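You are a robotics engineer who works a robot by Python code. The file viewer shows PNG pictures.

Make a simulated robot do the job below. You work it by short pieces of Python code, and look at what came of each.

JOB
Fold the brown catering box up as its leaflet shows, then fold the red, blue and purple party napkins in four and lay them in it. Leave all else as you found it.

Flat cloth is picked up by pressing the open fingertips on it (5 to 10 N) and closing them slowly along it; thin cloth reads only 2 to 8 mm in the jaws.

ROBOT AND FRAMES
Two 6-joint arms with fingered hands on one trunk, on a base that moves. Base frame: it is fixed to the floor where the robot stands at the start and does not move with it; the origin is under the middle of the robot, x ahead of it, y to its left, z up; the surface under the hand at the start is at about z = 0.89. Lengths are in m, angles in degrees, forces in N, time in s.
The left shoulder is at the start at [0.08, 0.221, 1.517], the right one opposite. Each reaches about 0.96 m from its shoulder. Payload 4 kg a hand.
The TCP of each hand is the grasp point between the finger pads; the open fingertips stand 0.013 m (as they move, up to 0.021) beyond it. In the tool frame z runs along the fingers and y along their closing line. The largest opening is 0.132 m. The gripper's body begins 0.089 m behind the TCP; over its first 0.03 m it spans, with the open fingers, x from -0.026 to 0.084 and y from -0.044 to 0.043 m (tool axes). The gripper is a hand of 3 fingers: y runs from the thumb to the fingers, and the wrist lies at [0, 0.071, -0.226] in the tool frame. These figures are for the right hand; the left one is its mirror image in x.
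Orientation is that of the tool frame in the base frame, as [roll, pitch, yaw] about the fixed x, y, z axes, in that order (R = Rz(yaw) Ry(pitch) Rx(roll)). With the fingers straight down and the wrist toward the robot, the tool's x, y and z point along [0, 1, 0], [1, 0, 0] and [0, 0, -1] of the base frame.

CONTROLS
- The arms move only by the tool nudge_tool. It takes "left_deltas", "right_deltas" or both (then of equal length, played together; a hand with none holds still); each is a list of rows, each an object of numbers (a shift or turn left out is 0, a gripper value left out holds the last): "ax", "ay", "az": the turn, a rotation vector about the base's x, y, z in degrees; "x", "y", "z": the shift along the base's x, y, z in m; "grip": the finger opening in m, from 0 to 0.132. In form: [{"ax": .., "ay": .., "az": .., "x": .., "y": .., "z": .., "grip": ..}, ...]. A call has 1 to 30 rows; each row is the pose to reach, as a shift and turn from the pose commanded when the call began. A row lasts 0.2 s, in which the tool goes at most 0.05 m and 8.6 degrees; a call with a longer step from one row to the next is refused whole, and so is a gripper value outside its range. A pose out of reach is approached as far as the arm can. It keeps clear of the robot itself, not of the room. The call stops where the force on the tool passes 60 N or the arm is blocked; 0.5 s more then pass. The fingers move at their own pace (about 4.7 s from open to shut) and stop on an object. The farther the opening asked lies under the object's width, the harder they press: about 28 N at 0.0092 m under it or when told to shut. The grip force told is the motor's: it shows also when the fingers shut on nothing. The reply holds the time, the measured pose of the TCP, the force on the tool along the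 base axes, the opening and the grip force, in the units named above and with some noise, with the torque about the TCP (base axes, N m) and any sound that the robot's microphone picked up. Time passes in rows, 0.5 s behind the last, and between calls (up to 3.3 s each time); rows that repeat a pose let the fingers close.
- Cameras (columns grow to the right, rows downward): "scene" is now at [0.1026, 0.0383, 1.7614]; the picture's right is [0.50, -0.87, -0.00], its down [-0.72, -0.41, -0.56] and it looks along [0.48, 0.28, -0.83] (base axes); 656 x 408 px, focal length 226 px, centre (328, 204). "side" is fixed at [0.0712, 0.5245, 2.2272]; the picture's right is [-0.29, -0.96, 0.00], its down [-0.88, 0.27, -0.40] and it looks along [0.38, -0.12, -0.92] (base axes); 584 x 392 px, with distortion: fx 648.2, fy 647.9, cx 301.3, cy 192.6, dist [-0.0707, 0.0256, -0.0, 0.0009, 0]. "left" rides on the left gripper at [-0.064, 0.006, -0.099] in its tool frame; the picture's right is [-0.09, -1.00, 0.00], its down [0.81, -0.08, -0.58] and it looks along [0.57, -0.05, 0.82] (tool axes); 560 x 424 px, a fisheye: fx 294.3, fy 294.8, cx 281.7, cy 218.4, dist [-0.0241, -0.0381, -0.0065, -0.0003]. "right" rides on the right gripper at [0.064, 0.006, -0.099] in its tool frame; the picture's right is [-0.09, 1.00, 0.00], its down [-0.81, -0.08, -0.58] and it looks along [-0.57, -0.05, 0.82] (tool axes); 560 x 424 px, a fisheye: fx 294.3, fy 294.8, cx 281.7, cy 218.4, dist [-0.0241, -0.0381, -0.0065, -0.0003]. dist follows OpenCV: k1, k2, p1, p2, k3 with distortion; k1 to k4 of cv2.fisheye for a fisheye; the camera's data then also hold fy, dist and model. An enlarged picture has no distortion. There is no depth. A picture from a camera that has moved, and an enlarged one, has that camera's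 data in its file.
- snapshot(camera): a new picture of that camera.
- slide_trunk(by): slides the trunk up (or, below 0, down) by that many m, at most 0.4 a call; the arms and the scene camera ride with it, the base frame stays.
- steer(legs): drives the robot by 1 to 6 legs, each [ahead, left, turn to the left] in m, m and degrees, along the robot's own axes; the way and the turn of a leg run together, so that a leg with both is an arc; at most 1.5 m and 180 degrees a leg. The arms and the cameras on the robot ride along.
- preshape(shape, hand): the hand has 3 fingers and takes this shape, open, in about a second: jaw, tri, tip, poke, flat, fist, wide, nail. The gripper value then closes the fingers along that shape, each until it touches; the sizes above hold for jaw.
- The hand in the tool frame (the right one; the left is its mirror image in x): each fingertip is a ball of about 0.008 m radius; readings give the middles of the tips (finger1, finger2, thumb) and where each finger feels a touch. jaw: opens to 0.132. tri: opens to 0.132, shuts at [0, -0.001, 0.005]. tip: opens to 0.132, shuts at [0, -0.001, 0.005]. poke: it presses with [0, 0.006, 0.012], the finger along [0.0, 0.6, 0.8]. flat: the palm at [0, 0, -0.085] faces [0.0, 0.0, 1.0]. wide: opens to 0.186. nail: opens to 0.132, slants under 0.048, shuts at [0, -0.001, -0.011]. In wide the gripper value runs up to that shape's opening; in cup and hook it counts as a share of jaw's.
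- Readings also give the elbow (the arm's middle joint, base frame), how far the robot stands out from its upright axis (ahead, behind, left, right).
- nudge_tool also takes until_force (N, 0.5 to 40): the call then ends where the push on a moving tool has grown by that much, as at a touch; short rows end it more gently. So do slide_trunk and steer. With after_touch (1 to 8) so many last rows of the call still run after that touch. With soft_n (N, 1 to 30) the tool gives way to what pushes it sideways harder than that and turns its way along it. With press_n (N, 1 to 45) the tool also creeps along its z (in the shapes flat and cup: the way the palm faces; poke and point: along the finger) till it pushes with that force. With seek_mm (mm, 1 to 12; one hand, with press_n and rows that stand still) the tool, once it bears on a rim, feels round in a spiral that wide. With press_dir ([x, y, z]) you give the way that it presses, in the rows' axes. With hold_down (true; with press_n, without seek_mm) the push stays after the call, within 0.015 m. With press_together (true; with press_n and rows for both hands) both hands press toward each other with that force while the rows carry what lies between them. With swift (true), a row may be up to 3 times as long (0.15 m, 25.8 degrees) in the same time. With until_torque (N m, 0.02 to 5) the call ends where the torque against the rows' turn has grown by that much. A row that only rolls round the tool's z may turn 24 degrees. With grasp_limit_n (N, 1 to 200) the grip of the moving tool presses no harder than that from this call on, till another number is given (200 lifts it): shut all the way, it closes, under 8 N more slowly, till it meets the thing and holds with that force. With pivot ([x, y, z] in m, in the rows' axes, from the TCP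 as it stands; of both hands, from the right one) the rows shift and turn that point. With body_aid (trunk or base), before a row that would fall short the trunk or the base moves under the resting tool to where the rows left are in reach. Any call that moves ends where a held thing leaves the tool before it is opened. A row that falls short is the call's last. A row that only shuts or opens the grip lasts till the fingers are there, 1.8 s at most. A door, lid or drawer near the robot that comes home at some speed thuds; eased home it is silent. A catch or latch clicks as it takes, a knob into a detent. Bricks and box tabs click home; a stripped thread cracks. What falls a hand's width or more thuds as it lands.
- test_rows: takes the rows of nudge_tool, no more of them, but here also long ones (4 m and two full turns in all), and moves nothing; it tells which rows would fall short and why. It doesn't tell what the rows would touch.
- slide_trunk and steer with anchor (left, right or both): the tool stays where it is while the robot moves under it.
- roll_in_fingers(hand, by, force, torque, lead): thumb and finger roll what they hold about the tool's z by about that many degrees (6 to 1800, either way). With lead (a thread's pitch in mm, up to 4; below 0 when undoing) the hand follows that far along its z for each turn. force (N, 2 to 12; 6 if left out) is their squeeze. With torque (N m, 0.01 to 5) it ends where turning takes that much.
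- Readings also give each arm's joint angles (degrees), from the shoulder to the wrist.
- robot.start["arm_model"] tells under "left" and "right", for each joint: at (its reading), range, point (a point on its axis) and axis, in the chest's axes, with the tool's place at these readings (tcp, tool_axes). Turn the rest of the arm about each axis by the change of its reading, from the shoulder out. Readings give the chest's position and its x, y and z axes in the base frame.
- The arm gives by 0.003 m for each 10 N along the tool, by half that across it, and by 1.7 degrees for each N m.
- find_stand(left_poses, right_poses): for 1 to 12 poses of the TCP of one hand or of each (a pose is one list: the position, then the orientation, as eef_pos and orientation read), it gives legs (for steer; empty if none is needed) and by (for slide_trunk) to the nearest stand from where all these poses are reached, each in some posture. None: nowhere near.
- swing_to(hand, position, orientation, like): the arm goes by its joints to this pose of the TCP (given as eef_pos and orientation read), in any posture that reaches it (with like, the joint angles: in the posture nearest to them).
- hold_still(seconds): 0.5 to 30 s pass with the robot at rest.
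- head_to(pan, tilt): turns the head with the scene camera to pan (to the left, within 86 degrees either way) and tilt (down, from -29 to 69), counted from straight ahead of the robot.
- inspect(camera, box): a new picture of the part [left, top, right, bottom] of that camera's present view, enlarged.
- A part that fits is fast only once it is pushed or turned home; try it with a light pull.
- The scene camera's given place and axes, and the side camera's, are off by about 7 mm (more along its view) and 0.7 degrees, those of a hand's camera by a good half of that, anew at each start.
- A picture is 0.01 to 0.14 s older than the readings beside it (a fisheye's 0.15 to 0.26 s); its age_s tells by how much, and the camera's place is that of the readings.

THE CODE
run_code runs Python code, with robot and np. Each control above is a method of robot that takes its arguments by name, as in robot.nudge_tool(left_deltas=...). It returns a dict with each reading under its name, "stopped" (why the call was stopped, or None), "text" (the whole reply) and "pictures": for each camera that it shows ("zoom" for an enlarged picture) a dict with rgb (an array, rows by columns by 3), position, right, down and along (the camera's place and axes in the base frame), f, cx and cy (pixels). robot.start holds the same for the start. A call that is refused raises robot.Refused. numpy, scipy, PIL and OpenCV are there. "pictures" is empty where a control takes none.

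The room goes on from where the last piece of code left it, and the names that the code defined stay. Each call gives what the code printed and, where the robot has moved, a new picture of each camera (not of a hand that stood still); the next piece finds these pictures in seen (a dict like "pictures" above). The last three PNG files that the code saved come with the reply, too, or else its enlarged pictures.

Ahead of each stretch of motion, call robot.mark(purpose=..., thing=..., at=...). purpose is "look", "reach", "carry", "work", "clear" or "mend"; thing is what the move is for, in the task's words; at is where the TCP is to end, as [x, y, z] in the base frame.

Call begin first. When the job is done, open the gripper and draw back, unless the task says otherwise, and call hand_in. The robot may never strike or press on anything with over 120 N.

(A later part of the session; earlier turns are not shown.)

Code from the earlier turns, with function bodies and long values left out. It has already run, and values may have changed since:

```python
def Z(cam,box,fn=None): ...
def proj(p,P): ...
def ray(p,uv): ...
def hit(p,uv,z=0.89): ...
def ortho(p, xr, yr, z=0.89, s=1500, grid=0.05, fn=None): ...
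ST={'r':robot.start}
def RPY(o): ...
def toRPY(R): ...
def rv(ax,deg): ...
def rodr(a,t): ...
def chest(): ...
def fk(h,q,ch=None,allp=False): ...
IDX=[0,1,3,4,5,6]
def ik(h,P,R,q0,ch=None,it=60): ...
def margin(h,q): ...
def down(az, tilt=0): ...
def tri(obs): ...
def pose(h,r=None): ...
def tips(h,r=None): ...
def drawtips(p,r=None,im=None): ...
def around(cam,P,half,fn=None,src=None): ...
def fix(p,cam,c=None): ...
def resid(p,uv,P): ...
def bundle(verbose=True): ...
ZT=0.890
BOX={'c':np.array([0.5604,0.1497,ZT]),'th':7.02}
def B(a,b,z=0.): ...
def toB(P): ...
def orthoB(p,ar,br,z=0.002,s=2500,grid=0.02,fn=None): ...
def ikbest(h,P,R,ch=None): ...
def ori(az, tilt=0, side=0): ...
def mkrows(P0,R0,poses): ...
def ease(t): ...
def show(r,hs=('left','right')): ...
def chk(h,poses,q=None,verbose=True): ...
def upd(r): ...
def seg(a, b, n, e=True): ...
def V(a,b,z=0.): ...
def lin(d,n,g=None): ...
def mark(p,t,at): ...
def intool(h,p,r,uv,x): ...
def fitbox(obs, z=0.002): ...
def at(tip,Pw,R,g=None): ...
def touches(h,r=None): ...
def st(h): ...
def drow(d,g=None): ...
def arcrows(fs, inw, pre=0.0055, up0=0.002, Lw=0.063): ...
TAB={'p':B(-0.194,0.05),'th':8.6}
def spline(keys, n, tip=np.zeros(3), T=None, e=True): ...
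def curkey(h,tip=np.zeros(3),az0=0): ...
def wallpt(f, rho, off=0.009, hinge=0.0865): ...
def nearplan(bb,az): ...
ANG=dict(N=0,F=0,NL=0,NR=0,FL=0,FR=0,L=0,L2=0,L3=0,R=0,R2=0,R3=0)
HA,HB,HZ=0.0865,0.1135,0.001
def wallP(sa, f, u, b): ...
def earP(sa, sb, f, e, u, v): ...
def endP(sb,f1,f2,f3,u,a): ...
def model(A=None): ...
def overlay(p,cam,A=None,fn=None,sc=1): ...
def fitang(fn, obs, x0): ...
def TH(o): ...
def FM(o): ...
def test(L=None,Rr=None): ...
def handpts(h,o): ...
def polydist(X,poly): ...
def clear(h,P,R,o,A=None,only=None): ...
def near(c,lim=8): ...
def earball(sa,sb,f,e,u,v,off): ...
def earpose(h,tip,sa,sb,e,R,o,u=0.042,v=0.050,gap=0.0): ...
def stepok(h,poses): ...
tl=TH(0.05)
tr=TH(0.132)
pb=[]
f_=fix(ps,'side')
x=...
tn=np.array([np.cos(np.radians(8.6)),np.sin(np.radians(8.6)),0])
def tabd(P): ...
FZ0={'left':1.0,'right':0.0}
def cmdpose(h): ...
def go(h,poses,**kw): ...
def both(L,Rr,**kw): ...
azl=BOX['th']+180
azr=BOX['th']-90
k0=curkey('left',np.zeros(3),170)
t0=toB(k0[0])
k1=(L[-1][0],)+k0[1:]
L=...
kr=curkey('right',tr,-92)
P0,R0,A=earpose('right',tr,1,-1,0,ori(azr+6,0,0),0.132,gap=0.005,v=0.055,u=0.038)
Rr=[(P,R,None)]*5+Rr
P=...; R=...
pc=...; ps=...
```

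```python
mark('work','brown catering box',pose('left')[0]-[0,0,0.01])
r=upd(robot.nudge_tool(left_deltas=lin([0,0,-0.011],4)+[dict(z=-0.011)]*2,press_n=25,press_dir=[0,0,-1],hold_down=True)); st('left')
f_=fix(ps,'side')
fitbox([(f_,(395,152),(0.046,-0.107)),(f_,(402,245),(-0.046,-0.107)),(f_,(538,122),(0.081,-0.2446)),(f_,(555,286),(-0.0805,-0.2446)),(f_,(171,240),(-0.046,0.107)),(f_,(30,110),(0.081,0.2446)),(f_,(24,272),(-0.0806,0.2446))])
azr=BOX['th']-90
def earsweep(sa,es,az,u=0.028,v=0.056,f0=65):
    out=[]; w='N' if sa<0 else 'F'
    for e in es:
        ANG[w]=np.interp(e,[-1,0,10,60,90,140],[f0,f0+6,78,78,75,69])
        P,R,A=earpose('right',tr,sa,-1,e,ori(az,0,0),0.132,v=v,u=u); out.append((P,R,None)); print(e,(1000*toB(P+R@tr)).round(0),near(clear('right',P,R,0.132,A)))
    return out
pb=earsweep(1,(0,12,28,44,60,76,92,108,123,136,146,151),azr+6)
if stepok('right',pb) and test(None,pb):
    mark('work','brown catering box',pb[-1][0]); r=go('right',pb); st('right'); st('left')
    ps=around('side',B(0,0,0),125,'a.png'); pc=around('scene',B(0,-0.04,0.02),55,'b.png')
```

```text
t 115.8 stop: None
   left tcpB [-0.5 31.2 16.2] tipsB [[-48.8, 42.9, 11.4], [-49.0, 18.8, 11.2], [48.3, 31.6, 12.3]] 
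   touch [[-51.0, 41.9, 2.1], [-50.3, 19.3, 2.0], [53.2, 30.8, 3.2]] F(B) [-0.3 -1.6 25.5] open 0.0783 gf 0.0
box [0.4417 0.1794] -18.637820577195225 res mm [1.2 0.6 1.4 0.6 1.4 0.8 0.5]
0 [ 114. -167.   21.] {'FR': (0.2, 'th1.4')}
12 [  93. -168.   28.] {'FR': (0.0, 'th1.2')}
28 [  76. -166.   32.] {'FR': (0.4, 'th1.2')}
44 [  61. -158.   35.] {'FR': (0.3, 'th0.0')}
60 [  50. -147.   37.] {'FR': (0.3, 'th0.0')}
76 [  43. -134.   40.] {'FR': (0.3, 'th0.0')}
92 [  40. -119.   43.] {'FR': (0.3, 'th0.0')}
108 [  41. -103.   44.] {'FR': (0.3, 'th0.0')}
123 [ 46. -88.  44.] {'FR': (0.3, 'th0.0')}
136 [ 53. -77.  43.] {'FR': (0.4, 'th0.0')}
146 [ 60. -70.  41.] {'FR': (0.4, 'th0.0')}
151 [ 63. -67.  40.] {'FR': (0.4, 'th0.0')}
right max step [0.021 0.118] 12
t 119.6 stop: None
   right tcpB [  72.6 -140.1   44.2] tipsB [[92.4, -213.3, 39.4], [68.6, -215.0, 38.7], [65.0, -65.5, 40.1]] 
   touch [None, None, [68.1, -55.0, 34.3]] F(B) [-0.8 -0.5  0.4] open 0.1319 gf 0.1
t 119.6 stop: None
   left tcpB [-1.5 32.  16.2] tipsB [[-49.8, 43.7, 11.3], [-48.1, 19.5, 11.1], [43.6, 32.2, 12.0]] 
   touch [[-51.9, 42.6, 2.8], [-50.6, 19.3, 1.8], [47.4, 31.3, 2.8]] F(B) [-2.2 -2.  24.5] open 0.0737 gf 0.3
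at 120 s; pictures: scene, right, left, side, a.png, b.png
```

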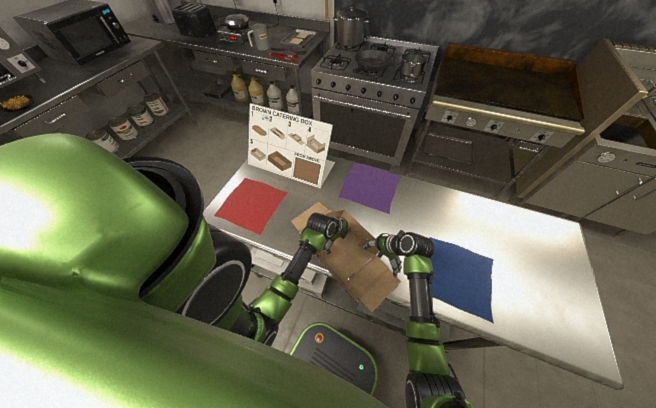

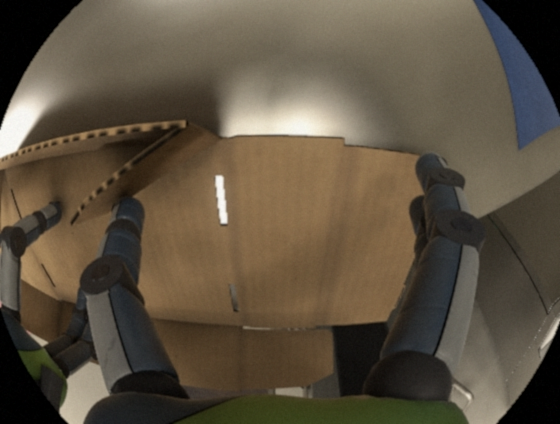

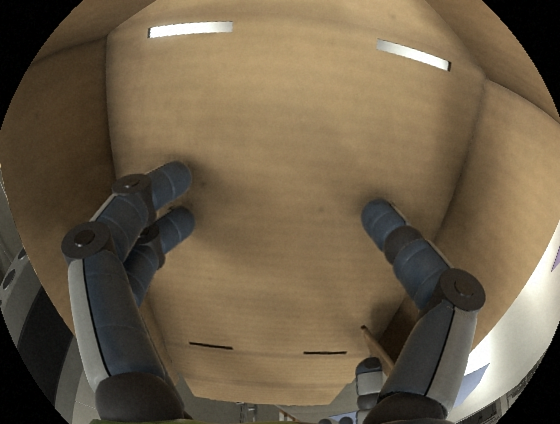

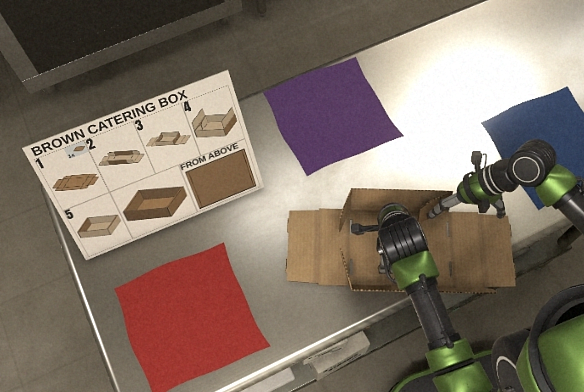

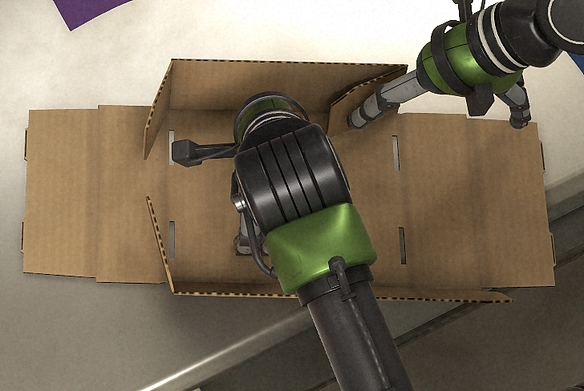

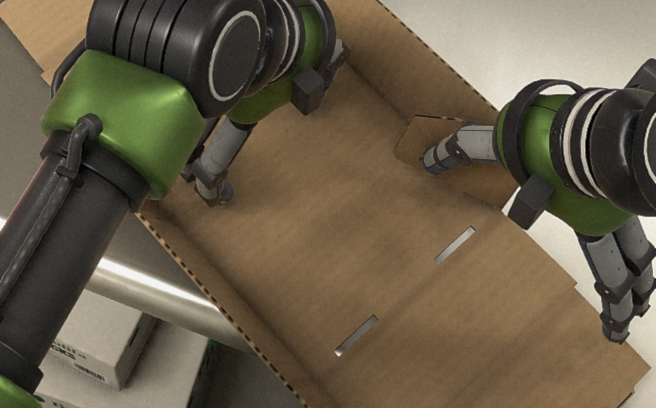

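```python
az1=azr+6
ANG.update(F=66,FR=78,N=66,NR=0)
kr=curkey('right',tr,-100)
k=lambda a,b,z,az=az1,t=0,s=0,g=None:(B(a,b,z),az,t,s,g)
pa=spline([kr,k(0.046,-0.088,0.044),k(0.042,-0.12,0.045),k(0.06,-0.14,0.047),k(0.11,-0.134,0.047),k(0.127,-0.116,0.045),k(0.124,-0.098,0.044),k(0.108,-0.096,0.046),k(0.096,-0.096,0.047)],18,tr)
for P,R,g in pa[4:]: print((1000*toB(P+R@tr)).round(0),near(clear('right',P,R,0.132),6))
ANG['F']=76
ANG['N']=66
P0,R0,A=earpose('right',tr,-1,-1,0,ori(az1,0,0),0.132,gap=0.006,v=0.056,u=0.030)
pb=spline([k(0.096,-0.096,0.047),k(0.110,-0.100,0.05),k(0.112,-0.125,0.054),k(0.08,-0.155,0.06),k(-0.06,-0.18,0.066),k(-0.115,-0.18,0.064),k(-0.133,-0.175,0.046),(P0+R0@tr,az1,0,0,None)],17,tr)
for P,R,g in pb: print((1000*toB(P+R@tr)).round(0),near(clear('right',P,R,0.132),6))
chk('right',pa+pb)
if stepok('right',pa+pb) and test(None,pa):
    mark('work','brown catering box',pa[-1][0]); r=go('right',pa); st('right')
    if test(None,pb):
        mark('reach','brown catering box',pb[-1][0]); r=go('right',pb); st('right')
    ps=around('side',B(0,0,0),125,'a.png'); pc=around('scene',B(0,-0.04,0.02),55,'b.png')
```

```text
[  41. -107.   45.] {'FR': (-2.1, 'th1.4')}
[  42. -121.   45.] {'FR': (-9.8, 'th0.8')}
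[  51. -134.   46.] {'FR': (2.5, 'th0.0')}
[  62. -140.   47.] {}
[  78. -140.   47.] {}
[  97. -138.   47.] {}
[ 112. -133.   47.] {}
[ 124. -122.   46.] {}
[ 127. -111.   45.] {'F': (5.8, 'th0.8')}
[124. -99.  44.] {'F': (2.8, 'th0.8'), 'FR': (5.9, 'th1.0')}
[117. -96.  45.] {'F': (-4.4, 'th0.8'), 'FR': (3.1, 'th1.0')}
[107. -96.  46.] {'F': (-8.5, 'th0.0'), 'FR': (2.2, 'th1.0')}
[101. -96.  47.] {'F': (-3.3, 'th0.0'), 'FR': (3.0, 'th1.0')}
[ 96. -96.  47.] {'F': (1.1, 'th0.0'), 'FR': (3.5, 'th1.0')}
[106. -97.  49.] {'F': (-5.6, 'th0.8'), 'FR': (1.9, 'th0.8')}
[ 111. -104.   51.] {'F': (-0.1, 'th0.6'), 'FR': (1.4, 'th0.6')}
[ 112. -120.   53.] {}
[ 106. -135.   56.] {}
[  88. -151.   59.] {}
[  66. -159.   61.] {}
[  40. -165.   63.] {}
[  12. -171.   64.] {}
[ -16. -175.   65.] {}
[ -44. -178.   66.] {}
[ -71. -181.   66.] {}
[ -96. -181.   65.] {}
[-116. -180.   64.] {}
[-131. -177.   52.] {}
[-133. -173.   38.] {}
[-131. -170.   26.] {}
[-126. -167.   16.] {}
right bad [] min margin 21.0 end [-41. -26. 117.  26. -61. 137.]
right max step [0.029 0.042] 35
t 123.6 stop: None
   right tcpB [ 104.1 -170.1   51.1] tipsB [[123.6, -243.4, 46.2], [99.9, -244.9, 45.5], [96.8, -95.5, 47.1]] 
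   touch [None, None, [87.8, -95.0, 48.5]] F(B) [ 1.8 -0.3  1. ] open 0.1314 gf 0.0
t 127.6 stop: None
   right tcpB [-119.  -241.8   20. ] tipsB [[-98.9, -315.0, 15.7], [-122.6, -316.8, 14.8], [-127.0, -167.4, 15.5]] 
   touch [] F(B) [0.4 0.  0.1] open 0.1317 gf 0.1
at 128 s; pictures: scene, right, side, a.png, b.png
```

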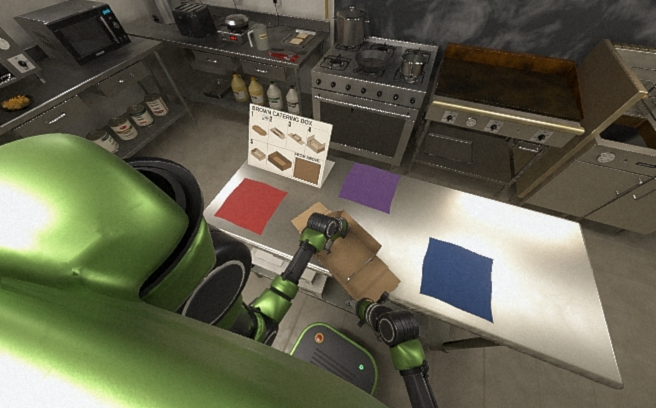

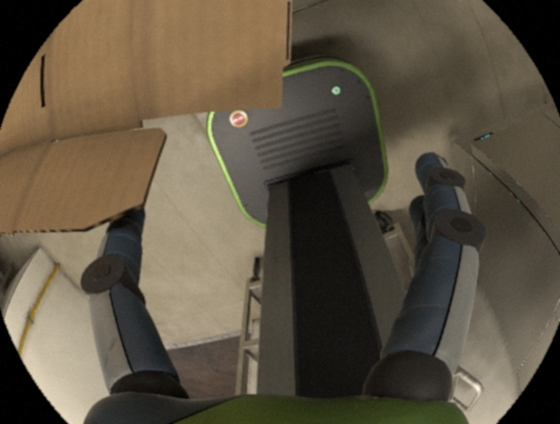

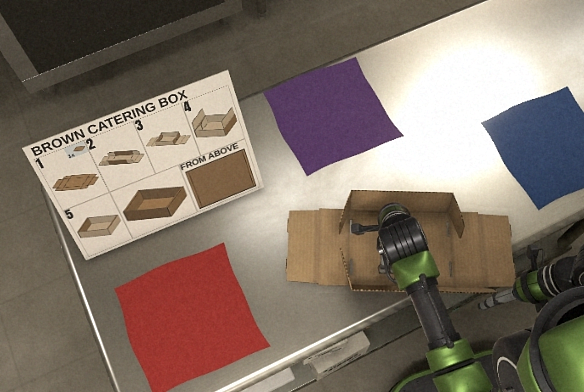

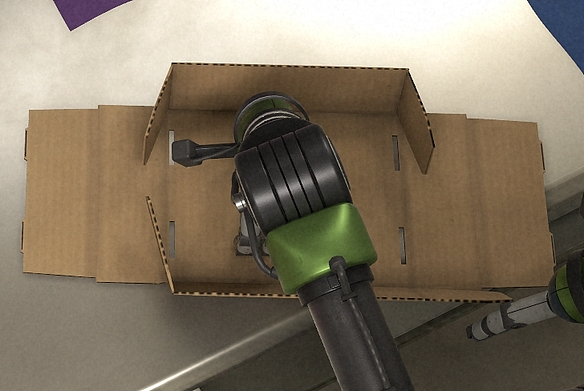

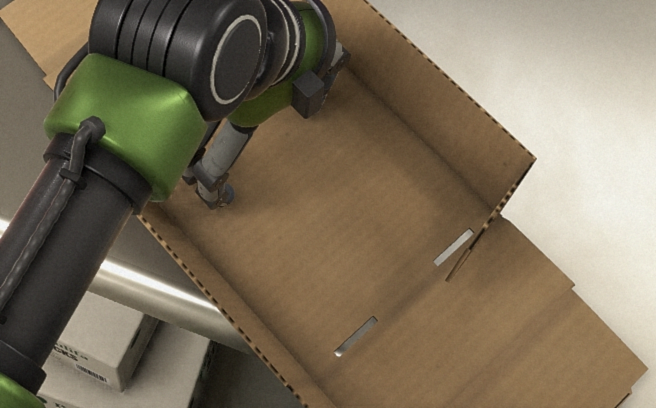

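```python
pb=earsweep(-1,(0,12,28,44,60,76,92,108,123,136,146,152),az1,f0=66)
ANG.update(N=66,NR=78)
pa=spline([(pb[-1][0]+pb[-1][1]@tr,az1,0,0,None),k(-0.046,-0.088,0.044),k(-0.042,-0.12,0.045),k(-0.06,-0.14,0.047),k(-0.11,-0.134,0.047),k(-0.127,-0.116,0.045),k(-0.124,-0.098,0.044),k(-0.108,-0.096,0.046),k(-0.0955,-0.096,0.047)],18,tr)
chk('right',pb+pa)
if stepok('right',pb+pa) and test(None,pb+pa):
    mark('work','brown catering box',pa[-1][0]); r=go('right',pb+pa); st('right'); st('left')
    ps=around('side',B(0,0,0),125,'a.png'); pc=around('scene',B(0,-0.04,0.02),55,'b.png')
```

```text
0 [-115. -167.   21.] {'NR': (-0.0, 'th1.4')}
12 [ -95. -169.   28.] {'NR': (-0.0, 'th1.2')}
28 [ -77. -166.   32.] {'NR': (0.0, 'th1.2')}
44 [ -61. -158.   35.] {'NR': (0.4, 'th1.0')}
60 [ -50. -147.   37.] {'NR': (0.3, 'th0.0')}
76 [ -43. -134.   40.] {'NR': (0.3, 'th0.0')}
92 [ -40. -119.   43.] {'NR': (0.3, 'th0.0')}
108 [ -41. -103.   44.] {'NR': (0.3, 'th0.0')}
123 [-46. -88.  44.] {'NR': (0.3, 'th0.0')}
136 [-53. -77.  43.] {'NR': (0.3, 'th0.0')}
146 [-60. -70.  41.] {'NR': (0.4, 'th0.0')}
152 [-64. -66.  40.] {'NR': (0.4, 'th0.0')}
right bad [] min margin 24.4 end [-43. -14. 114.  23. -67. 143.]
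right max step [0.021 0.486] 30
t 134.2 stop: None
   right tcpB [ -88.3 -169.9   51.3] tipsB [[-68.0, -243.0, 46.1], [-91.8, -244.9, 45.4], [-96.4, -95.5, 47.6]] 
   touch [None, None, [-87.5, -102.1, 63.4]] F(B) [-1.3 -0.5  1.3] open 0.1317 gf 0.1
t 134.2 stop: None
   left tcpB [-1.7 32.  16.2] tipsB [[-49.1, 44.1, 11.4], [-48.4, 19.6, 11.2], [43.4, 32.1, 12.0]] 
   touch [[-51.2, 43.0, 2.0], [-50.1, 18.6, 2.7], [48.1, 30.6, 3.3]] F(B) [-0.7 -1.6 24.2] open 0.0742 gf 1.5
at 134 s; pictures: scene, right, side, a.png, b.png
```

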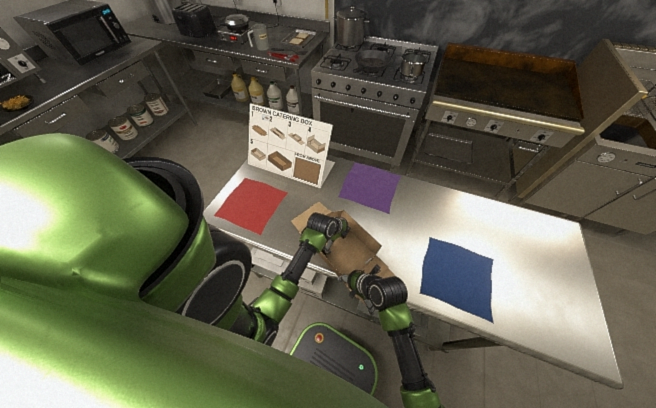

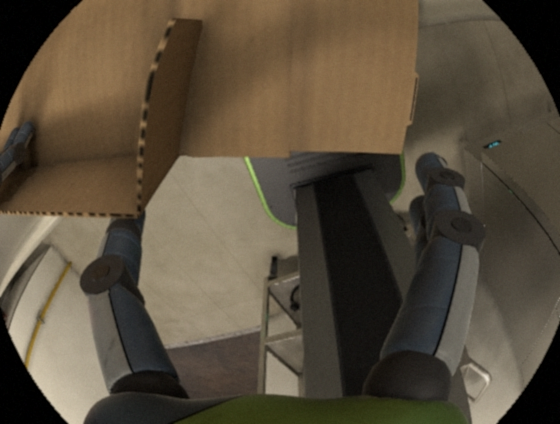

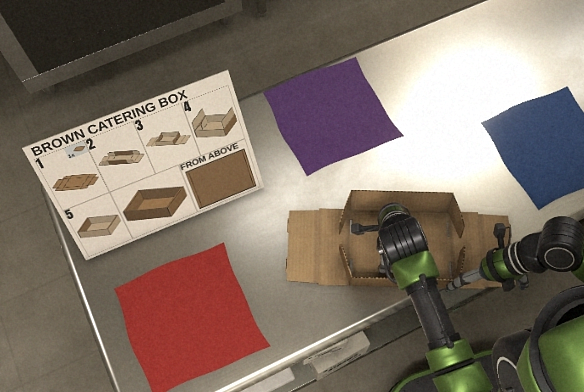

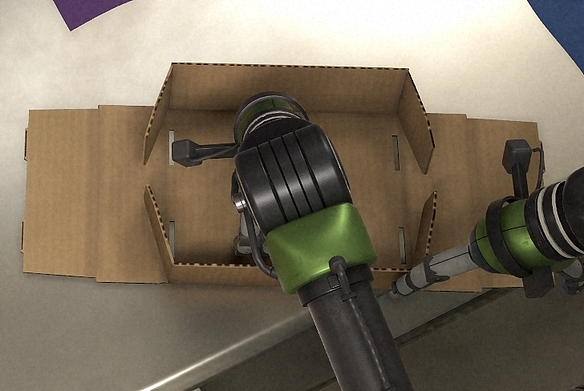

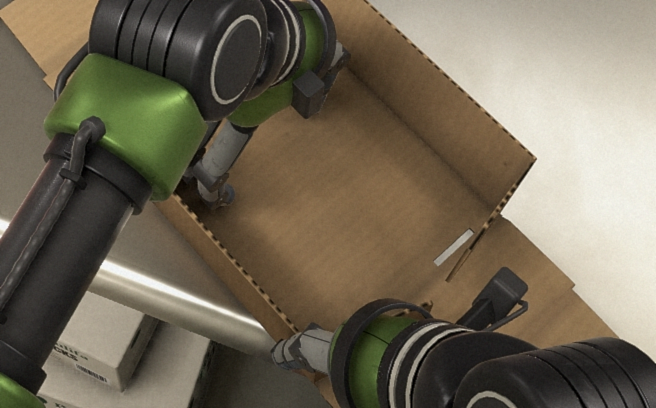

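```python
ANG.update(N=76,F=76,NR=76,FR=77,NL=75,FL=77,R=0,R2=0,R3=0)
def E(sb,w,a,z): return B(a,sb*(HB-w),z)
def hp(sb,w,a,z,az,t,o,tip=None,s=0):
    R=ori(az,t,s); tp=TH(o) if tip is None else tip
    return (E(sb,w,a,z)-R@tp,R,o)
def tabclear(h,P,R,o):
    pts,rad,lab=handpts(h,o); X=pts@R.T+P
    d=np.hypot(np.maximum(0,-(X-TAB['p'])@tn),np.maximum(0,X[:,2]-(ZT-0.011)))-0.011-rad; i=d.argmin(); return round(1000*d[i]),lab[i]
kr=curkey('right',tr,-100)
pa=spline([kr,k(-0.112,-0.100,0.049),k(-0.118,-0.13,0.052,az1,2),k(-0.10,-0.225,0.04,azr+2,14),k(-0.066,-0.263,0.012,azr,23),k(-0.056,-0.260,-0.010,azr,24),k(-0.055,-0.238,-0.011,azr,24)],19,tr)
for P,R,g in pa: print((1000*toB(P+R@tr)).round(0),near(clear('right',P,R,0.132),5),tabclear('right',P,R,0.132))
pb=[]
for f,rho,a,t,o in [(4,.122,-.055,24,.132),(12,.119,-.055,24,.132),(21,.116,-.053,24,.128),(30,.113,-.048,24,.123),(39,.111,-.04,24,.118),(48,.110,-.03,24,.113),(57,.109,-.02,24,.108),(66,.108,-.012,24,.103),(74,.107,-.007,24,.098),(81,.106,-.004,24,.093),(86,.106,-.003,24,.088)]:
    c,s=np.cos(np.radians(f)),np.sin(np.radians(f)); ps_=hp(-1,-(rho*c+0.009*s),a,0.001+rho*s-0.009*c,azr,t,o); pb.append(ps_)
    A=dict(ANG); A['R']=f; print(f,near(clear('right',*ps_,A),5),tabclear('right',*ps_))
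Q=chk('right',pa+pb); print(Q[len(pa)-1][IDX].round(0))
print(stepok('right',pa+pb),test(None,pa+pb))
```

```text
[-102.  -97.   48.] {'N': (-9.4, 'th0.8'), 'NR': (0.4, 'th1.0')} (49, 'th0.0')
[-109.  -99.   49.] {'N': (-2.7, 'th0.8'), 'NR': (1.5, 'th0.8')} (54, 'th0.0')
[-115. -103.   50.] {'N': (3.2, 'th0.8'), 'NR': (4.6, 'th0.8')} (58, 'th0.0')
[-118. -115.   51.] {} (65, 'th0.0')
[-118. -130.   52.] {} (70, 'th0.0')
[-117. -145.   52.] {} (74, 'th0.0')
[-114. -162.   50.] {} (78, 'th0.0')
[-111. -181.   48.] {} (81, 'th0.0')
[-107. -200.   45.] {} (83, 'th0.0')
[-103. -217.   42.] {'table': (0.2, 'f10.0')} (85, 'th0.0')
[ -97. -232.   38.] {'table': (-10.5, 'f10.0')} (84, 'th0.0')
[ -86. -248.   31.] {'table': (-25.3, 'f10.0')} (79, 'th0.0')
[ -75. -259.   22.] {'table': (-41.1, 'f10.0')} (71, 'th0.0')
[ -66. -263.   12.] {'table': (-54.5, 'f10.0')} (63, 'th0.0')
[ -61. -262.   -1.] {'table': (-69.3, 'f10.0')} (54, 'th0.0')
[ -56. -260.  -10.] {'table': (-79.2, 'f10.0')} (49, 'th0.0')
[ -54. -255.  -11.] {'table': (-80.0, 'f10.0')} (45, 'th0.0')
[ -54. -246.  -11.] {'Ri': (-1.0, 'th0.6'), 'table': (-80.4, 'f10.0')} (41, 'th0.0')
[ -55. -238.  -11.] {'Ri': (-7.5, 'th0.8'), 'table': (-80.4, 'f10.0')} (38, 'th0.0')
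4 {'Ri': (-8.6, 'th0.8'), 'table': (-68.9, 'f10.0')} (38, 'th0.0')
12 {'Ri': (-9.6, 'th0.8'), 'table': (-52.5, 'f10.0')} (42, 'th0.0')
21 {'Ri': (-9.9, 'th1.0'), 'table': (-33.6, 'f10.0')} (48, 'th0.0')
30 {'Ri': (-8.2, 'th1.0'), 'table': (-16.1, 'f10.0')} (54, 'th0.0')
39 {'Ri': (-6.4, 'th1.2'), 'table': (0.1, 'f10.0')} (57, 'f10.0')
48 {'Ri': (-4.6, 'th1.2')} (48, 'f10.0')
57 {'Ri': (-2.3, 'th1.0')} (43, 'f10.0')
66 {'Ri': (-0.3, 'th1.0')} (43, 'f10.0')
74 {'Ri': (-0.1, 'th0.0')} (47, 'f10.0')
81 {'Ri': (-0.1, 'th0.0')} (51, 'f10.0')
86 {'Ri': (-0.1, 'th0.0')} (55, 'f10.0')
right bad [] min margin 25.2 end [-18. -17. 115.  55. -62. 116.]
[  7. -29. 101.  67. -73.  78.]
right max step [0.022 3.239] 30
right hand would fall short: row 14, 15, 16, 17 (row 14: the arm would meet the robot's body; short by 0.012 m and 1.0 degrees; another posture of the arm reaches the last pose; with body_aid the robot looks for a place from which the rows are in reach)
right fingertips at the last pose, as now bent (base frame): [[0.372, -0.056, 0.944], [0.349, -0.048, 0.944], [0.405, 0.076, 1.005]]
True False
at 134 s; pictures: scene, side
```

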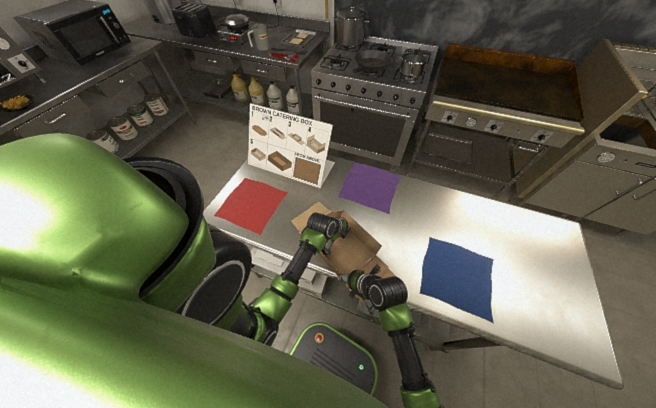

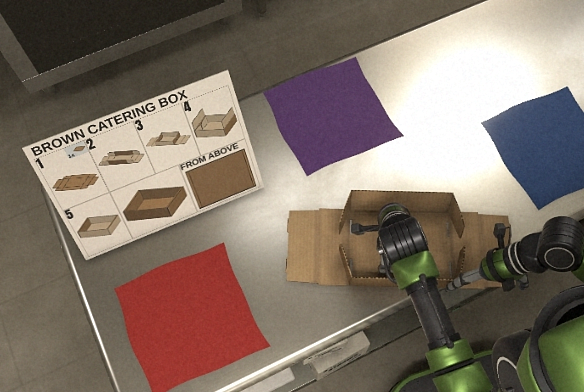

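```python
az2=azr+5
pa=spline([kr,k(-0.112,-0.100,0.049),k(-0.116,-0.13,0.052,az1,2),k(-0.075,-0.225,0.042,az2,12),k(-0.032,-0.260,0.014,az2,22),k(-0.023,-0.258,-0.009,az2,24),k(-0.022,-0.242,-0.011,az2,24)],19,tr)
print([(near(clear('right',P,R,0.132,None,['Ri','Ro','NR']),3),tabclear('right',P,R,0.132)[0]) for P,R,g in pa[8:]])
pb=[]
for f,rho,a,t,o in [(4,.126,-.022,24,.132),(12,.123,-.022,24,.132),(21,.119,-.021,24,.128),(30,.116,-.019,24,.123),(39,.113,-.016,24,.118),(48,.110,-.012,24,.113),(57,.109,-.008,24,.108),(66,.108,-.005,24,.103),(74,.107,-.003,24,.098),(81,.106,-.001,24,.093),(86,.106,0,24,.088)]:
    c,s=np.cos(np.radians(f)),np.sin(np.radians(f)); ps_=hp(-1,-(rho*c+0.009*s),a,0.001+rho*s-0.009*c,az2-5*f/86,t,o); pb.append(ps_)
    A=dict(ANG); A['R']=f; print(f,near(clear('right',*ps_,A),5),tabclear('right',*ps_))
if stepok('right',pa+pb) and test(None,pa+pb):
    mark('reach','brown catering box',pa[-1][0]); r=go('right',pa); st('right')
    if not r['stopped']:
        mark('work','brown catering box',pb[5][0]); r=go('right',pb[:6]); st('right')
    ps=around('side',B(0,-0.04,0.02),125,'a.png'); pc=around('scene',B(0,-0.1,0.04),50,'b.png')
```

```text
[({}, 70), ({}, 69), ({'table': (-0.8, 'f10.0')}, 67), ({'table': (-14.2, 'f10.0')}, 59), ({'table': (-29.9, 'f10.0')}, 49), ({'table': (-44.9, 'f10.0')}, 38), ({'table': (-59.2, 'f10.0')}, 28), ({'table': (-74.5, 'f10.0')}, 21), ({'table': (-79.1, 'f10.0')}, 17), ({'Ri': (1.4, 'th0.4'), 'table': (-80.2, 'f10.0')}, 13), ({'Ri': (-4.3, 'th0.6'), 'table': (-80.4, 'f10.0')}, 10)]
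4 {'Ri': (-7.4, 'th0.6'), 'table': (-68.6, 'f10.0')} (12, 'th0.0')
12 {'Ri': (-7.2, 'th0.8'), 'table': (-51.7, 'f10.0')} (20, 'th0.0')
21 {'Ri': (-8.1, 'th0.8'), 'table': (-32.6, 'f10.0')} (32, 'th0.0')
30 {'Ri': (-8.2, 'th1.0'), 'table': (-14.6, 'f10.0')} (38, 'f10.0')
39 {'Ri': (-6.3, 'th1.0'), 'table': (1.4, 'f10.0')} (33, 'f10.0')
48 {'Ri': (-4.6, 'th1.2')} (32, 'f10.0')
57 {'Ri': (-2.3, 'th1.0')} (35, 'f10.0')
66 {'Ri': (-0.3, 'th1.0')} (41, 'f10.0')
74 {'Ri': (-0.1, 'th0.0')} (46, 'f10.0')
81 {'Ri': (-0.1, 'th0.0')} (51, 'f10.0')
86 {'Ri': (-0.1, 'th0.0')} (55, 'f10.0')
right max step [0.021 3.103] 30
t 138.7 stop: None
   right tcpB [ -15.4 -312.3  -37.8] tipsB [[2.1, -377.5, -72.7], [-21.7, -378.5, -72.9], [-21.1, -242.3, -12.7]] 
   touch [None, None, [-19.7, -244.0, 3.7]] F(B) [-0.1 -1.1 -0.5] open 0.1319 gf 0.2
t 140.4 stop: None
   right tcpB [  -9.4 -255.3   55.8] tipsB [[4.4, -302.8, 28.0], [-19.7, -302.9, 28.3], [-10.7, -200.1, 77.0]] 
   touch [None, None, [-11.2, -198.6, 96.0]] F(B) [ 0.2 -3.1  0.8] open 0.0954 gf 0.0
at 141 s; pictures: scene, right, side, a.png, b.png
```

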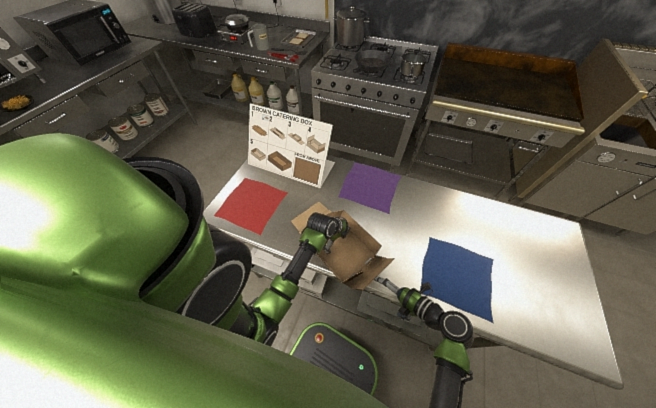

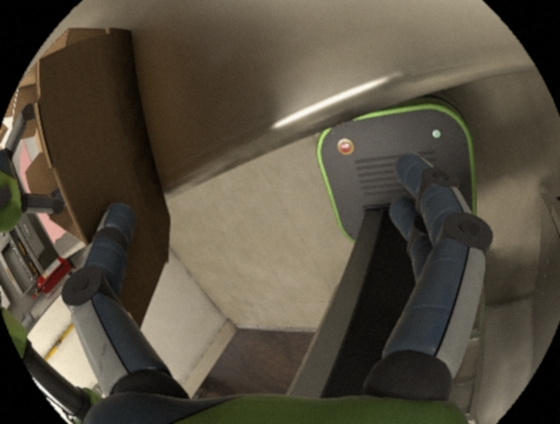

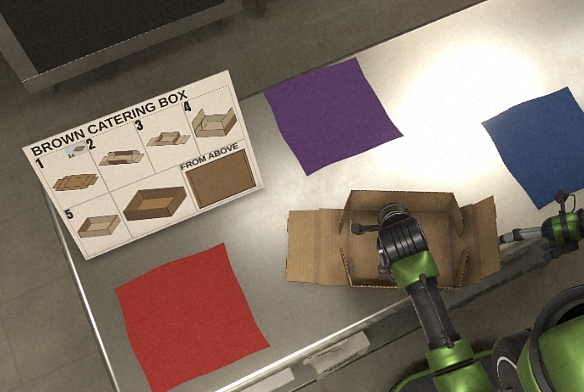

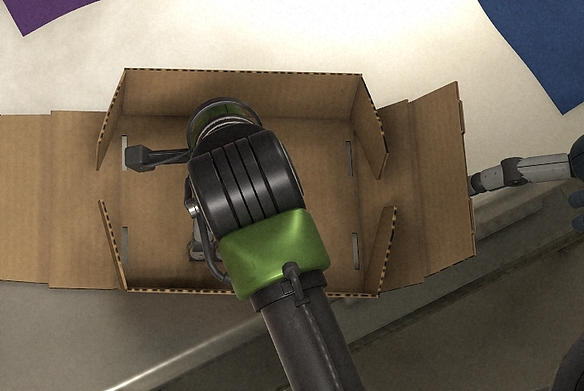

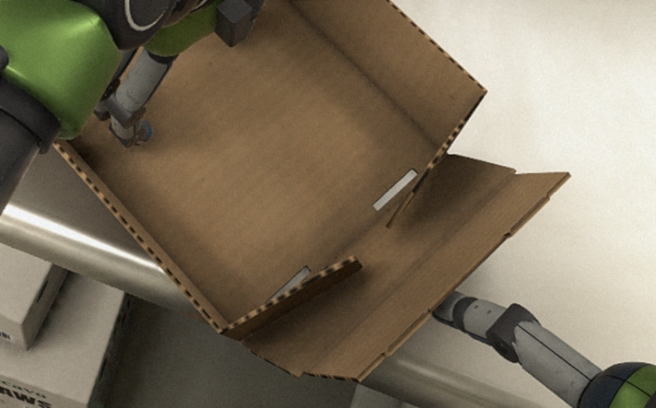

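```python
print(r['text'])
x=fitang(lambda x:[endP(-1,x[0],x[1],x[2],.064,.0875),endP(-1,x[0],x[1],x[2],.1315,.0807),endP(-1,x[0],x[1],x[2],.1315,-.0807),endP(-1,x[0],x[1],x[2],.1315,.0807),endP(-1,x[0],x[1],x[2],.064,.0875)],[(pc,'scene',(514,169)),(pc,'scene',(570,174)),(pc,'scene',(359,380)),(ps,'side',(457,82)),(ps,'side',(408,99))],[45,5,5])
fitang(lambda x:[wallP(-1,x[0],.063,-.111),earP(-1,-1,x[0],x[1],.045,.082),wallP(1,x[2],.063,-.111),earP(1,-1,x[2],x[3],.045,.082),earP(-1,-1,x[0],x[1],.045,.082),earP(1,-1,x[2],x[3],.045,.082)],[(ps,'side',(378,295)),(ps,'side',(396,206)),(ps,'side',(361,73)),(ps,'side',(388,162)),(pc,'scene',(355,258)),(pc,'scene',(411,194))],[75,77,75,77])
```

```text
clock: 140.4
left_eef_pos: [0.4503, 0.2103, 0.9062]
left_orientation: [179.7, 0.3, -108.4]
left_ft_force: [-0.7, 0.6, 24.2]
left_still pressing with: 25
left_moment: [0.25, 0.65, 0.03]
left_opening: 0.0742
left_grasp_force: 0.6
left_shape: jaw
left_fingertips: [[-0.0123, 0.0473, 0.0051], [0.0122, 0.0467, 0.0052], [0.0001, -0.0451, 0.004]]
left_touch: [[-0.0104, 0.0489, 0.0142], [0.0131, 0.0496, 0.0145], [0.0018, -0.0507, 0.0133]]
left_joint angles: [2.2, -11.7, 0.0, 106.3, 15.2, -57.6, 155.5]
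left_elbow: [0.041, 0.219, 1.142]
right_eef_pos: [0.3512, -0.0595, 0.9458]
right_orientation: [-155.5, -0.2, -16.6]
right_ft_force: [-0.8, -3.0, 0.8]
right_moment: [0.2, -0.11, -0.03]
right_opening: 0.0954
right_grasp_force: 0.0
right_shape: jaw
right_fingertips: [[0.012, 0.0552, 0.0054], [-0.0121, 0.0543, 0.0054], [0.0007, -0.059, 0.0036]]
right_touch: [-, -, [0.0004, -0.0683, -0.0131]]
right_joint angles: [-2.9, -23.6, 0.0, 113.9, 63.0, -72.6, 98.8]
right_elbow: [-0.035, -0.227, 1.158]
right joints allow a turn about the tool's z of: [50.0, -70.0]
trunk travel left (down, up): [-0.769, 0.071]
robot x, y, heading: [0.0033, 0.0012, 0.2]
stands out: [0.53, 0.29, 0.3, 0.3]
chest position: [-0.0013, -0.0016, 1.5168]
chest axes: [[1.0, -0.0001, 0.0009], [0.0001, 1.0, 0.0011], [-0.0009, -0.0011, 1.0]]
head pan, tilt: [30.0, 55.7]
fit [52.6  4.9  8.5] res [1.1 0.6 0.7 1.9 1.5]
fit [73.4 76.6 72.4 79.7] res [1.5 0.4 3.6 4.8 0.6 2.7]
at 141 s; pictures: none, as the robot has not moved
```

```python
pb=[]
for w,z,a,o in [(-.077,.083,-.009,.091),(-.064,.091,-.007,.085),(-.050,.098,-.005,.079),(-.036,.103,-.003,.073),(-.023,.106,-.002,.067),(-.012,.107,-.001,.062),(-.004,.107,0,.056),(.001,.107,0,.051),(.003,.107,0,.05)]:
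    P,R,g=hp(-1,w,a,z,azr+max(0,-w*30),24,o); pb.append((P,R,0.05))
if stepok('right',pb) and test(None,pb):
    mark('work','brown catering box',pb[-1][0]); r=go('right',pb); st('right'); st('left')
    ps=around('side',B(0,-0.04,0.02),125,'a.png'); pc=around('scene',B(0,-0.1,0.06),45,'b.png')
```

```text
right max step [0.019 0.603] 9
t 143.0 stop: None
   right tcpB [  -0.1 -143.4   94.4] tipsB [[12.3, -171.8, 77.8], [-12.0, -170.8, 76.8], [-0.3, -110.3, 104.9]] 
   touch [None, None, [-0.4, -101.8, 101.5]] F(B) [-0.3 -2.3 -0.6] open 0.049 gf 0.1
t 143.0 stop: None
   left tcpB [-1.6 32.1 16.2] tipsB [[-49.0, 44.2, 11.4], [-48.3, 19.7, 11.2], [43.5, 32.2, 12.0]] 
   touch [[-51.0, 41.5, 2.8], [-50.1, 19.0, 2.2], [48.2, 30.2, 3.3]] F(B) [-1.4 -0.9 24.4] open 0.0742 gf 0.9
at 143 s; pictures: scene, right, side, a.png, b.png
```

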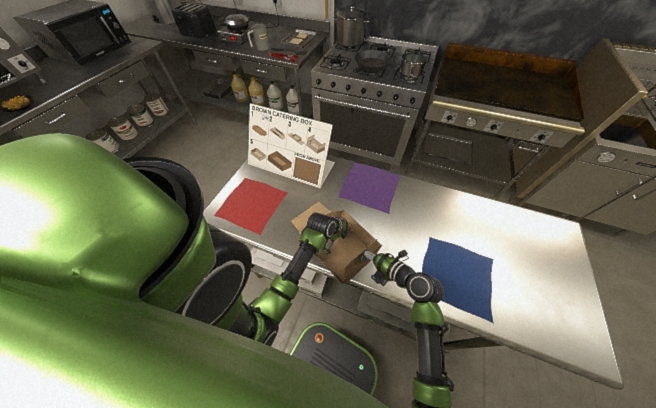

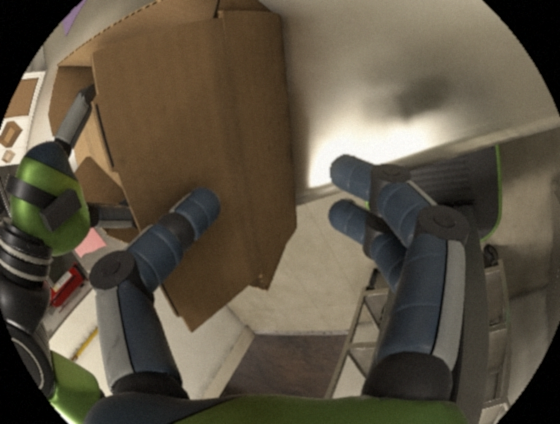

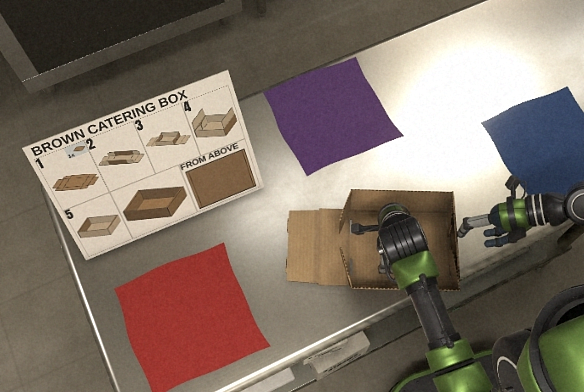

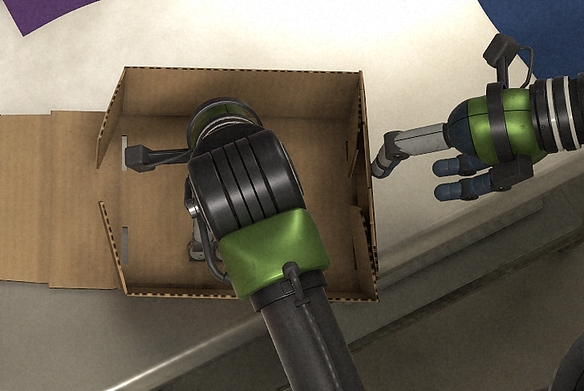

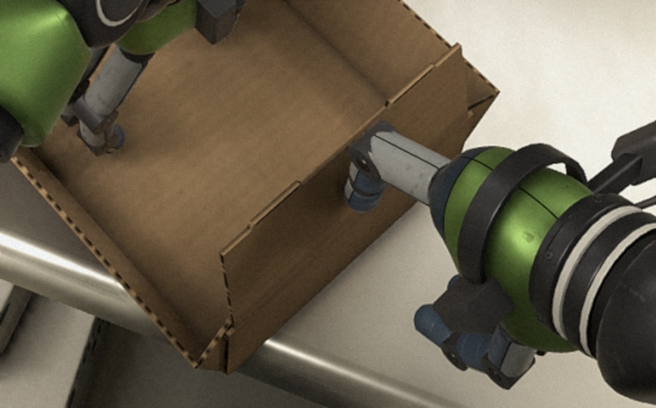

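```python
x=fitang(lambda x:[endP(-1,x[0],x[1],x[2],.064,-.0875),endP(-1,x[0],x[1],x[2],.1315,.0807),endP(-1,x[0],x[1],x[2],.1315,-.0807),endP(-1,x[0],x[1],x[2],.064,.0875)],[(pc,'scene',(227,340)),(pc,'scene',(459,44)),(pc,'scene',(220,252)),(pc,'scene',(469,109))],[90,5,5])
fitang(lambda x:[wallP(-1,x[0],.063,-.111),wallP(1,x[1],.063,-.111),wallP(-1,x[0],.063,.111),wallP(1,x[1],.063,.111)],[(pc,'scene',(195,366)),(pc,'scene',(499,94)),(ps,'side',(127,294)),(ps,'side',(125,67))],[75,75])
Z('left',[170,270,400,424],'a.png'); around('side',B(0,-0.11,0.06),55,'b.png'); Z('right',[30,0,330,340],'c.png')
```

```text
fit [93.8 11.2 -0. ] res [2.4 0.7 1.  2.1]
fit [69.7 68.1] res [1.9 0.3 0.8 0.3]
at 143 s; pictures: a.png, b.png, c.png
```

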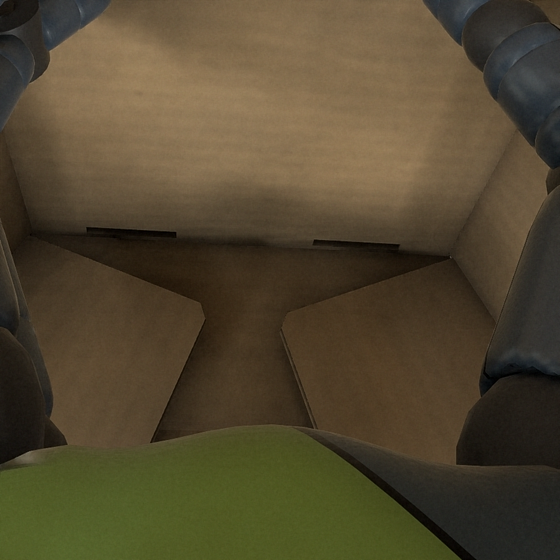

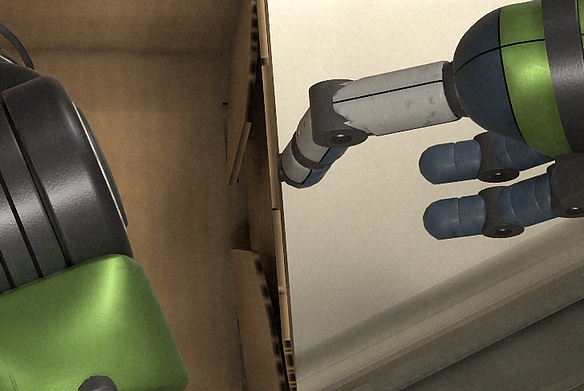

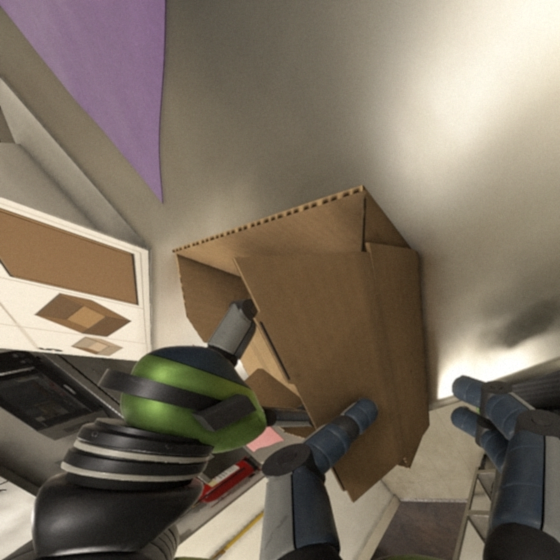

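```python
ANG.update(N=69,F=68,R=45,R2=3,R3=2)
pb=[hp(-1,w,a,z,azr,24,0.05) for w,z,a in [(-.008,.107,0),(-.03,.104,0),(-.055,.097,0),(-.078,.088,0),(-.095,.080,0),(-.101,.077,0)]]
mark('mend','brown catering box',pb[-1][0]); r=go('right',pb); st('right')
azl=BOX['th']+180; f88=FM(0.088)
k0=curkey('left',f88,160); print(toB(k0[0]))
kl=lambda a,b,z,t,g=0.088:(B(a,b,z),azl,t,0,g)
L=spline([k0,kl(-0.05,0.032,0.03,3),kl(-0.012,0.034,0.046,18),kl(0.028,0.035,0.04,22),kl(0.033,0.035,0.016,22)],13,f88)
for P,R,g in L: print((1000*toB(P+R@f88)).round(0),(1000*toB(P+R@TH(0.088))).round(0),near(clear('left',P,R,0.088),6))
chk('left',L)
if stepok('left',L) and test(L):
    mark('mend','brown catering box',L[-1][0]); r=go('left',L); st('left')
    r=upd(robot.nudge_tool(left_deltas=lin([0,0,-0.006],3)+[dict(z=-0.006)]*2,press_n=20,press_dir=[0,0,-1],hold_down=True)); st('left')
    ps=around('side',B(0,-0.04,0.02),125,'a.png'); pc=around('scene',B(0,-0.06,0.04),55,'b.png')
```

```text
t 144.8 stop: None
   right tcpB [  -0.2 -246.2   67.1] tipsB [[11.8, -274.6, 50.0], [-12.5, -273.3, 49.2], [-0.1, -213.3, 78.1]] 
   touch [] F(B) [-0.1  0.5  0.1] open 0.0493 gf 0.1
[-0.0536  0.0319  0.0115]
[-53.  32.  17.] [51. 32. 18.] {}
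[-52.  32.  24.] [53. 32. 28.] {}
[-50.  32.  31.] [55. 32. 38.] {}
[-43.  32.  37.] [61. 32. 50.] {}
[-31.  33.  42.] [71. 33. 65.] {}
[-17.  34.  46.] [83. 34. 77.] {}
[-4. 34. 46.] [95. 34. 81.] {}
[12. 35. 44.] [110.  35.  82.] {}
[24. 35. 42.] [121.  35.  82.] {}
[29. 35. 38.] [126.  35.  79.] {}
[32. 35. 31.] [128.  35.  71.] {}
[33. 35. 22.] [130.  35.  63.] {}
[33. 35. 16.] [130.  35.  56.] {}
left bad [] min margin 16.7 end [  3. -11. 102.  33. -36. 141.]
left max step [0.015 5.276] 13
t 147.9 stop: None
   left tcpB [79.1 34.7 39.6] tipsB [[34.5, 46.8, 16.2], [34.0, 22.6, 15.6], [129.2, 34.0, 55.8]] 
   touch [] F(B) [ 2.  -0.9  4.8] open 0.0861 gf 0.0
t 149.6 stop: None
   left tcpB [78.6 35.7 35.4] tipsB [[34.1, 47.6, 12.0], [34.5, 23.3, 12.0], [128.9, 35.3, 51.0]] 
   touch [[34.3, 47.5, 2.1], [34.3, 24.9, 2.4], None] F(B) [ 0.9 -1.5 21.3] open 0.0861 gf 0.0
at 150 s; pictures: scene, right, left, side, a.png, b.png
```

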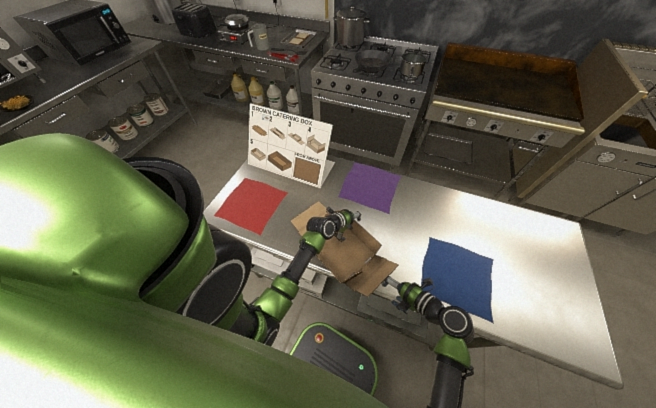

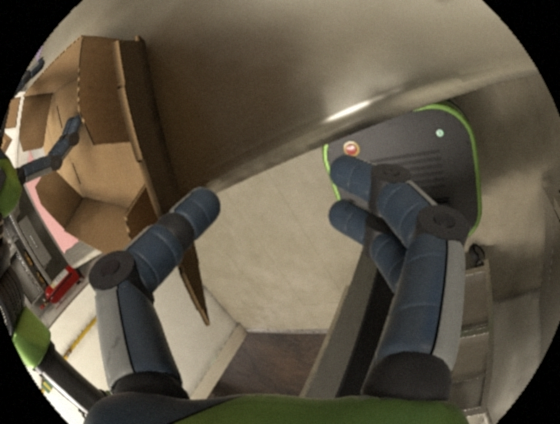

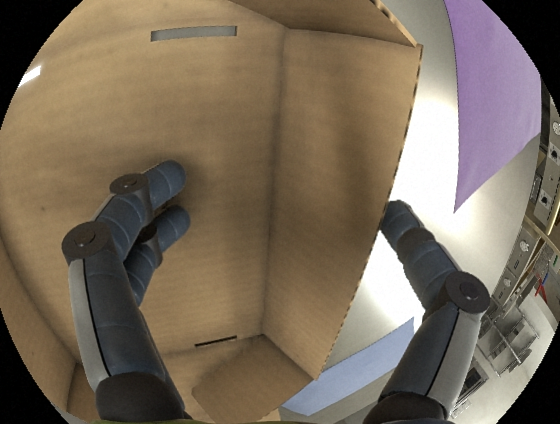

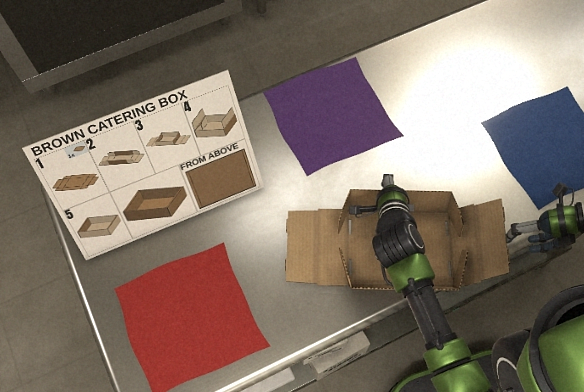

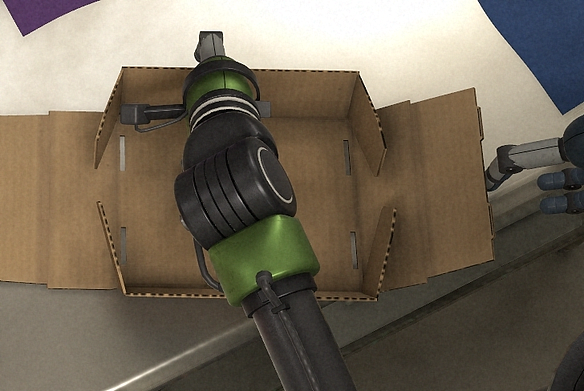

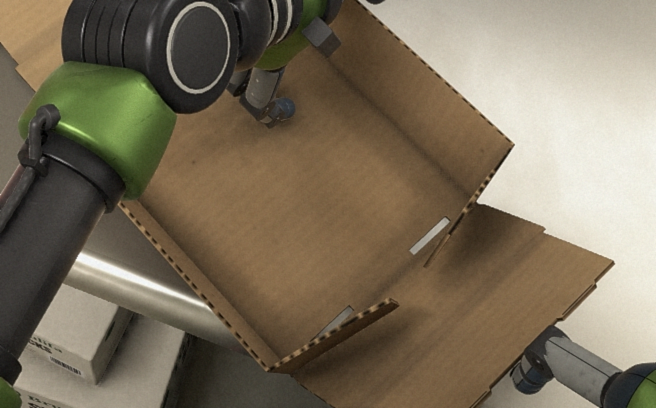

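```python
P,R=pose('left'); d=R[:,1]*(0.0861-0.053)/2
rows=[drow(d*min(1,t),0.053) for t in (0.17,0.34,0.51,0.68,0.85,1,1,1)]
mark('work','brown catering box',P+d)
r=upd(robot.nudge_tool(left_deltas=rows,press_n=22,press_dir=[0,0,-1],hold_down=True)); st('left')
ps=around('side',B(0,-0.04,0.02),125,'a.png'); pc=around('scene',B(0,-0.06,0.04),55,'b.png')
```

```text
t 151.2 stop: stopped in row 6 (left hand): the held thing left the tool; the commanded pose is now the measured one
   left tcpB [70.6 35.5 26.6] tipsB [[44.8, 47.0, 10.8], [44.8, 23.4, 11.1], [106.4, 35.1, 37.3]] 
   touch [[49.1, 46.9, 2.8], [49.4, 24.8, 2.1], None] F(B) [ 5.8 -2.5 15.6] open 0.0505 gf 0.1
  >> stopped in row 6 (left hand): the held thing left the tool; the commanded pose is now the measured one
at 151 s; pictures: scene, left, side, a.png, b.png
```

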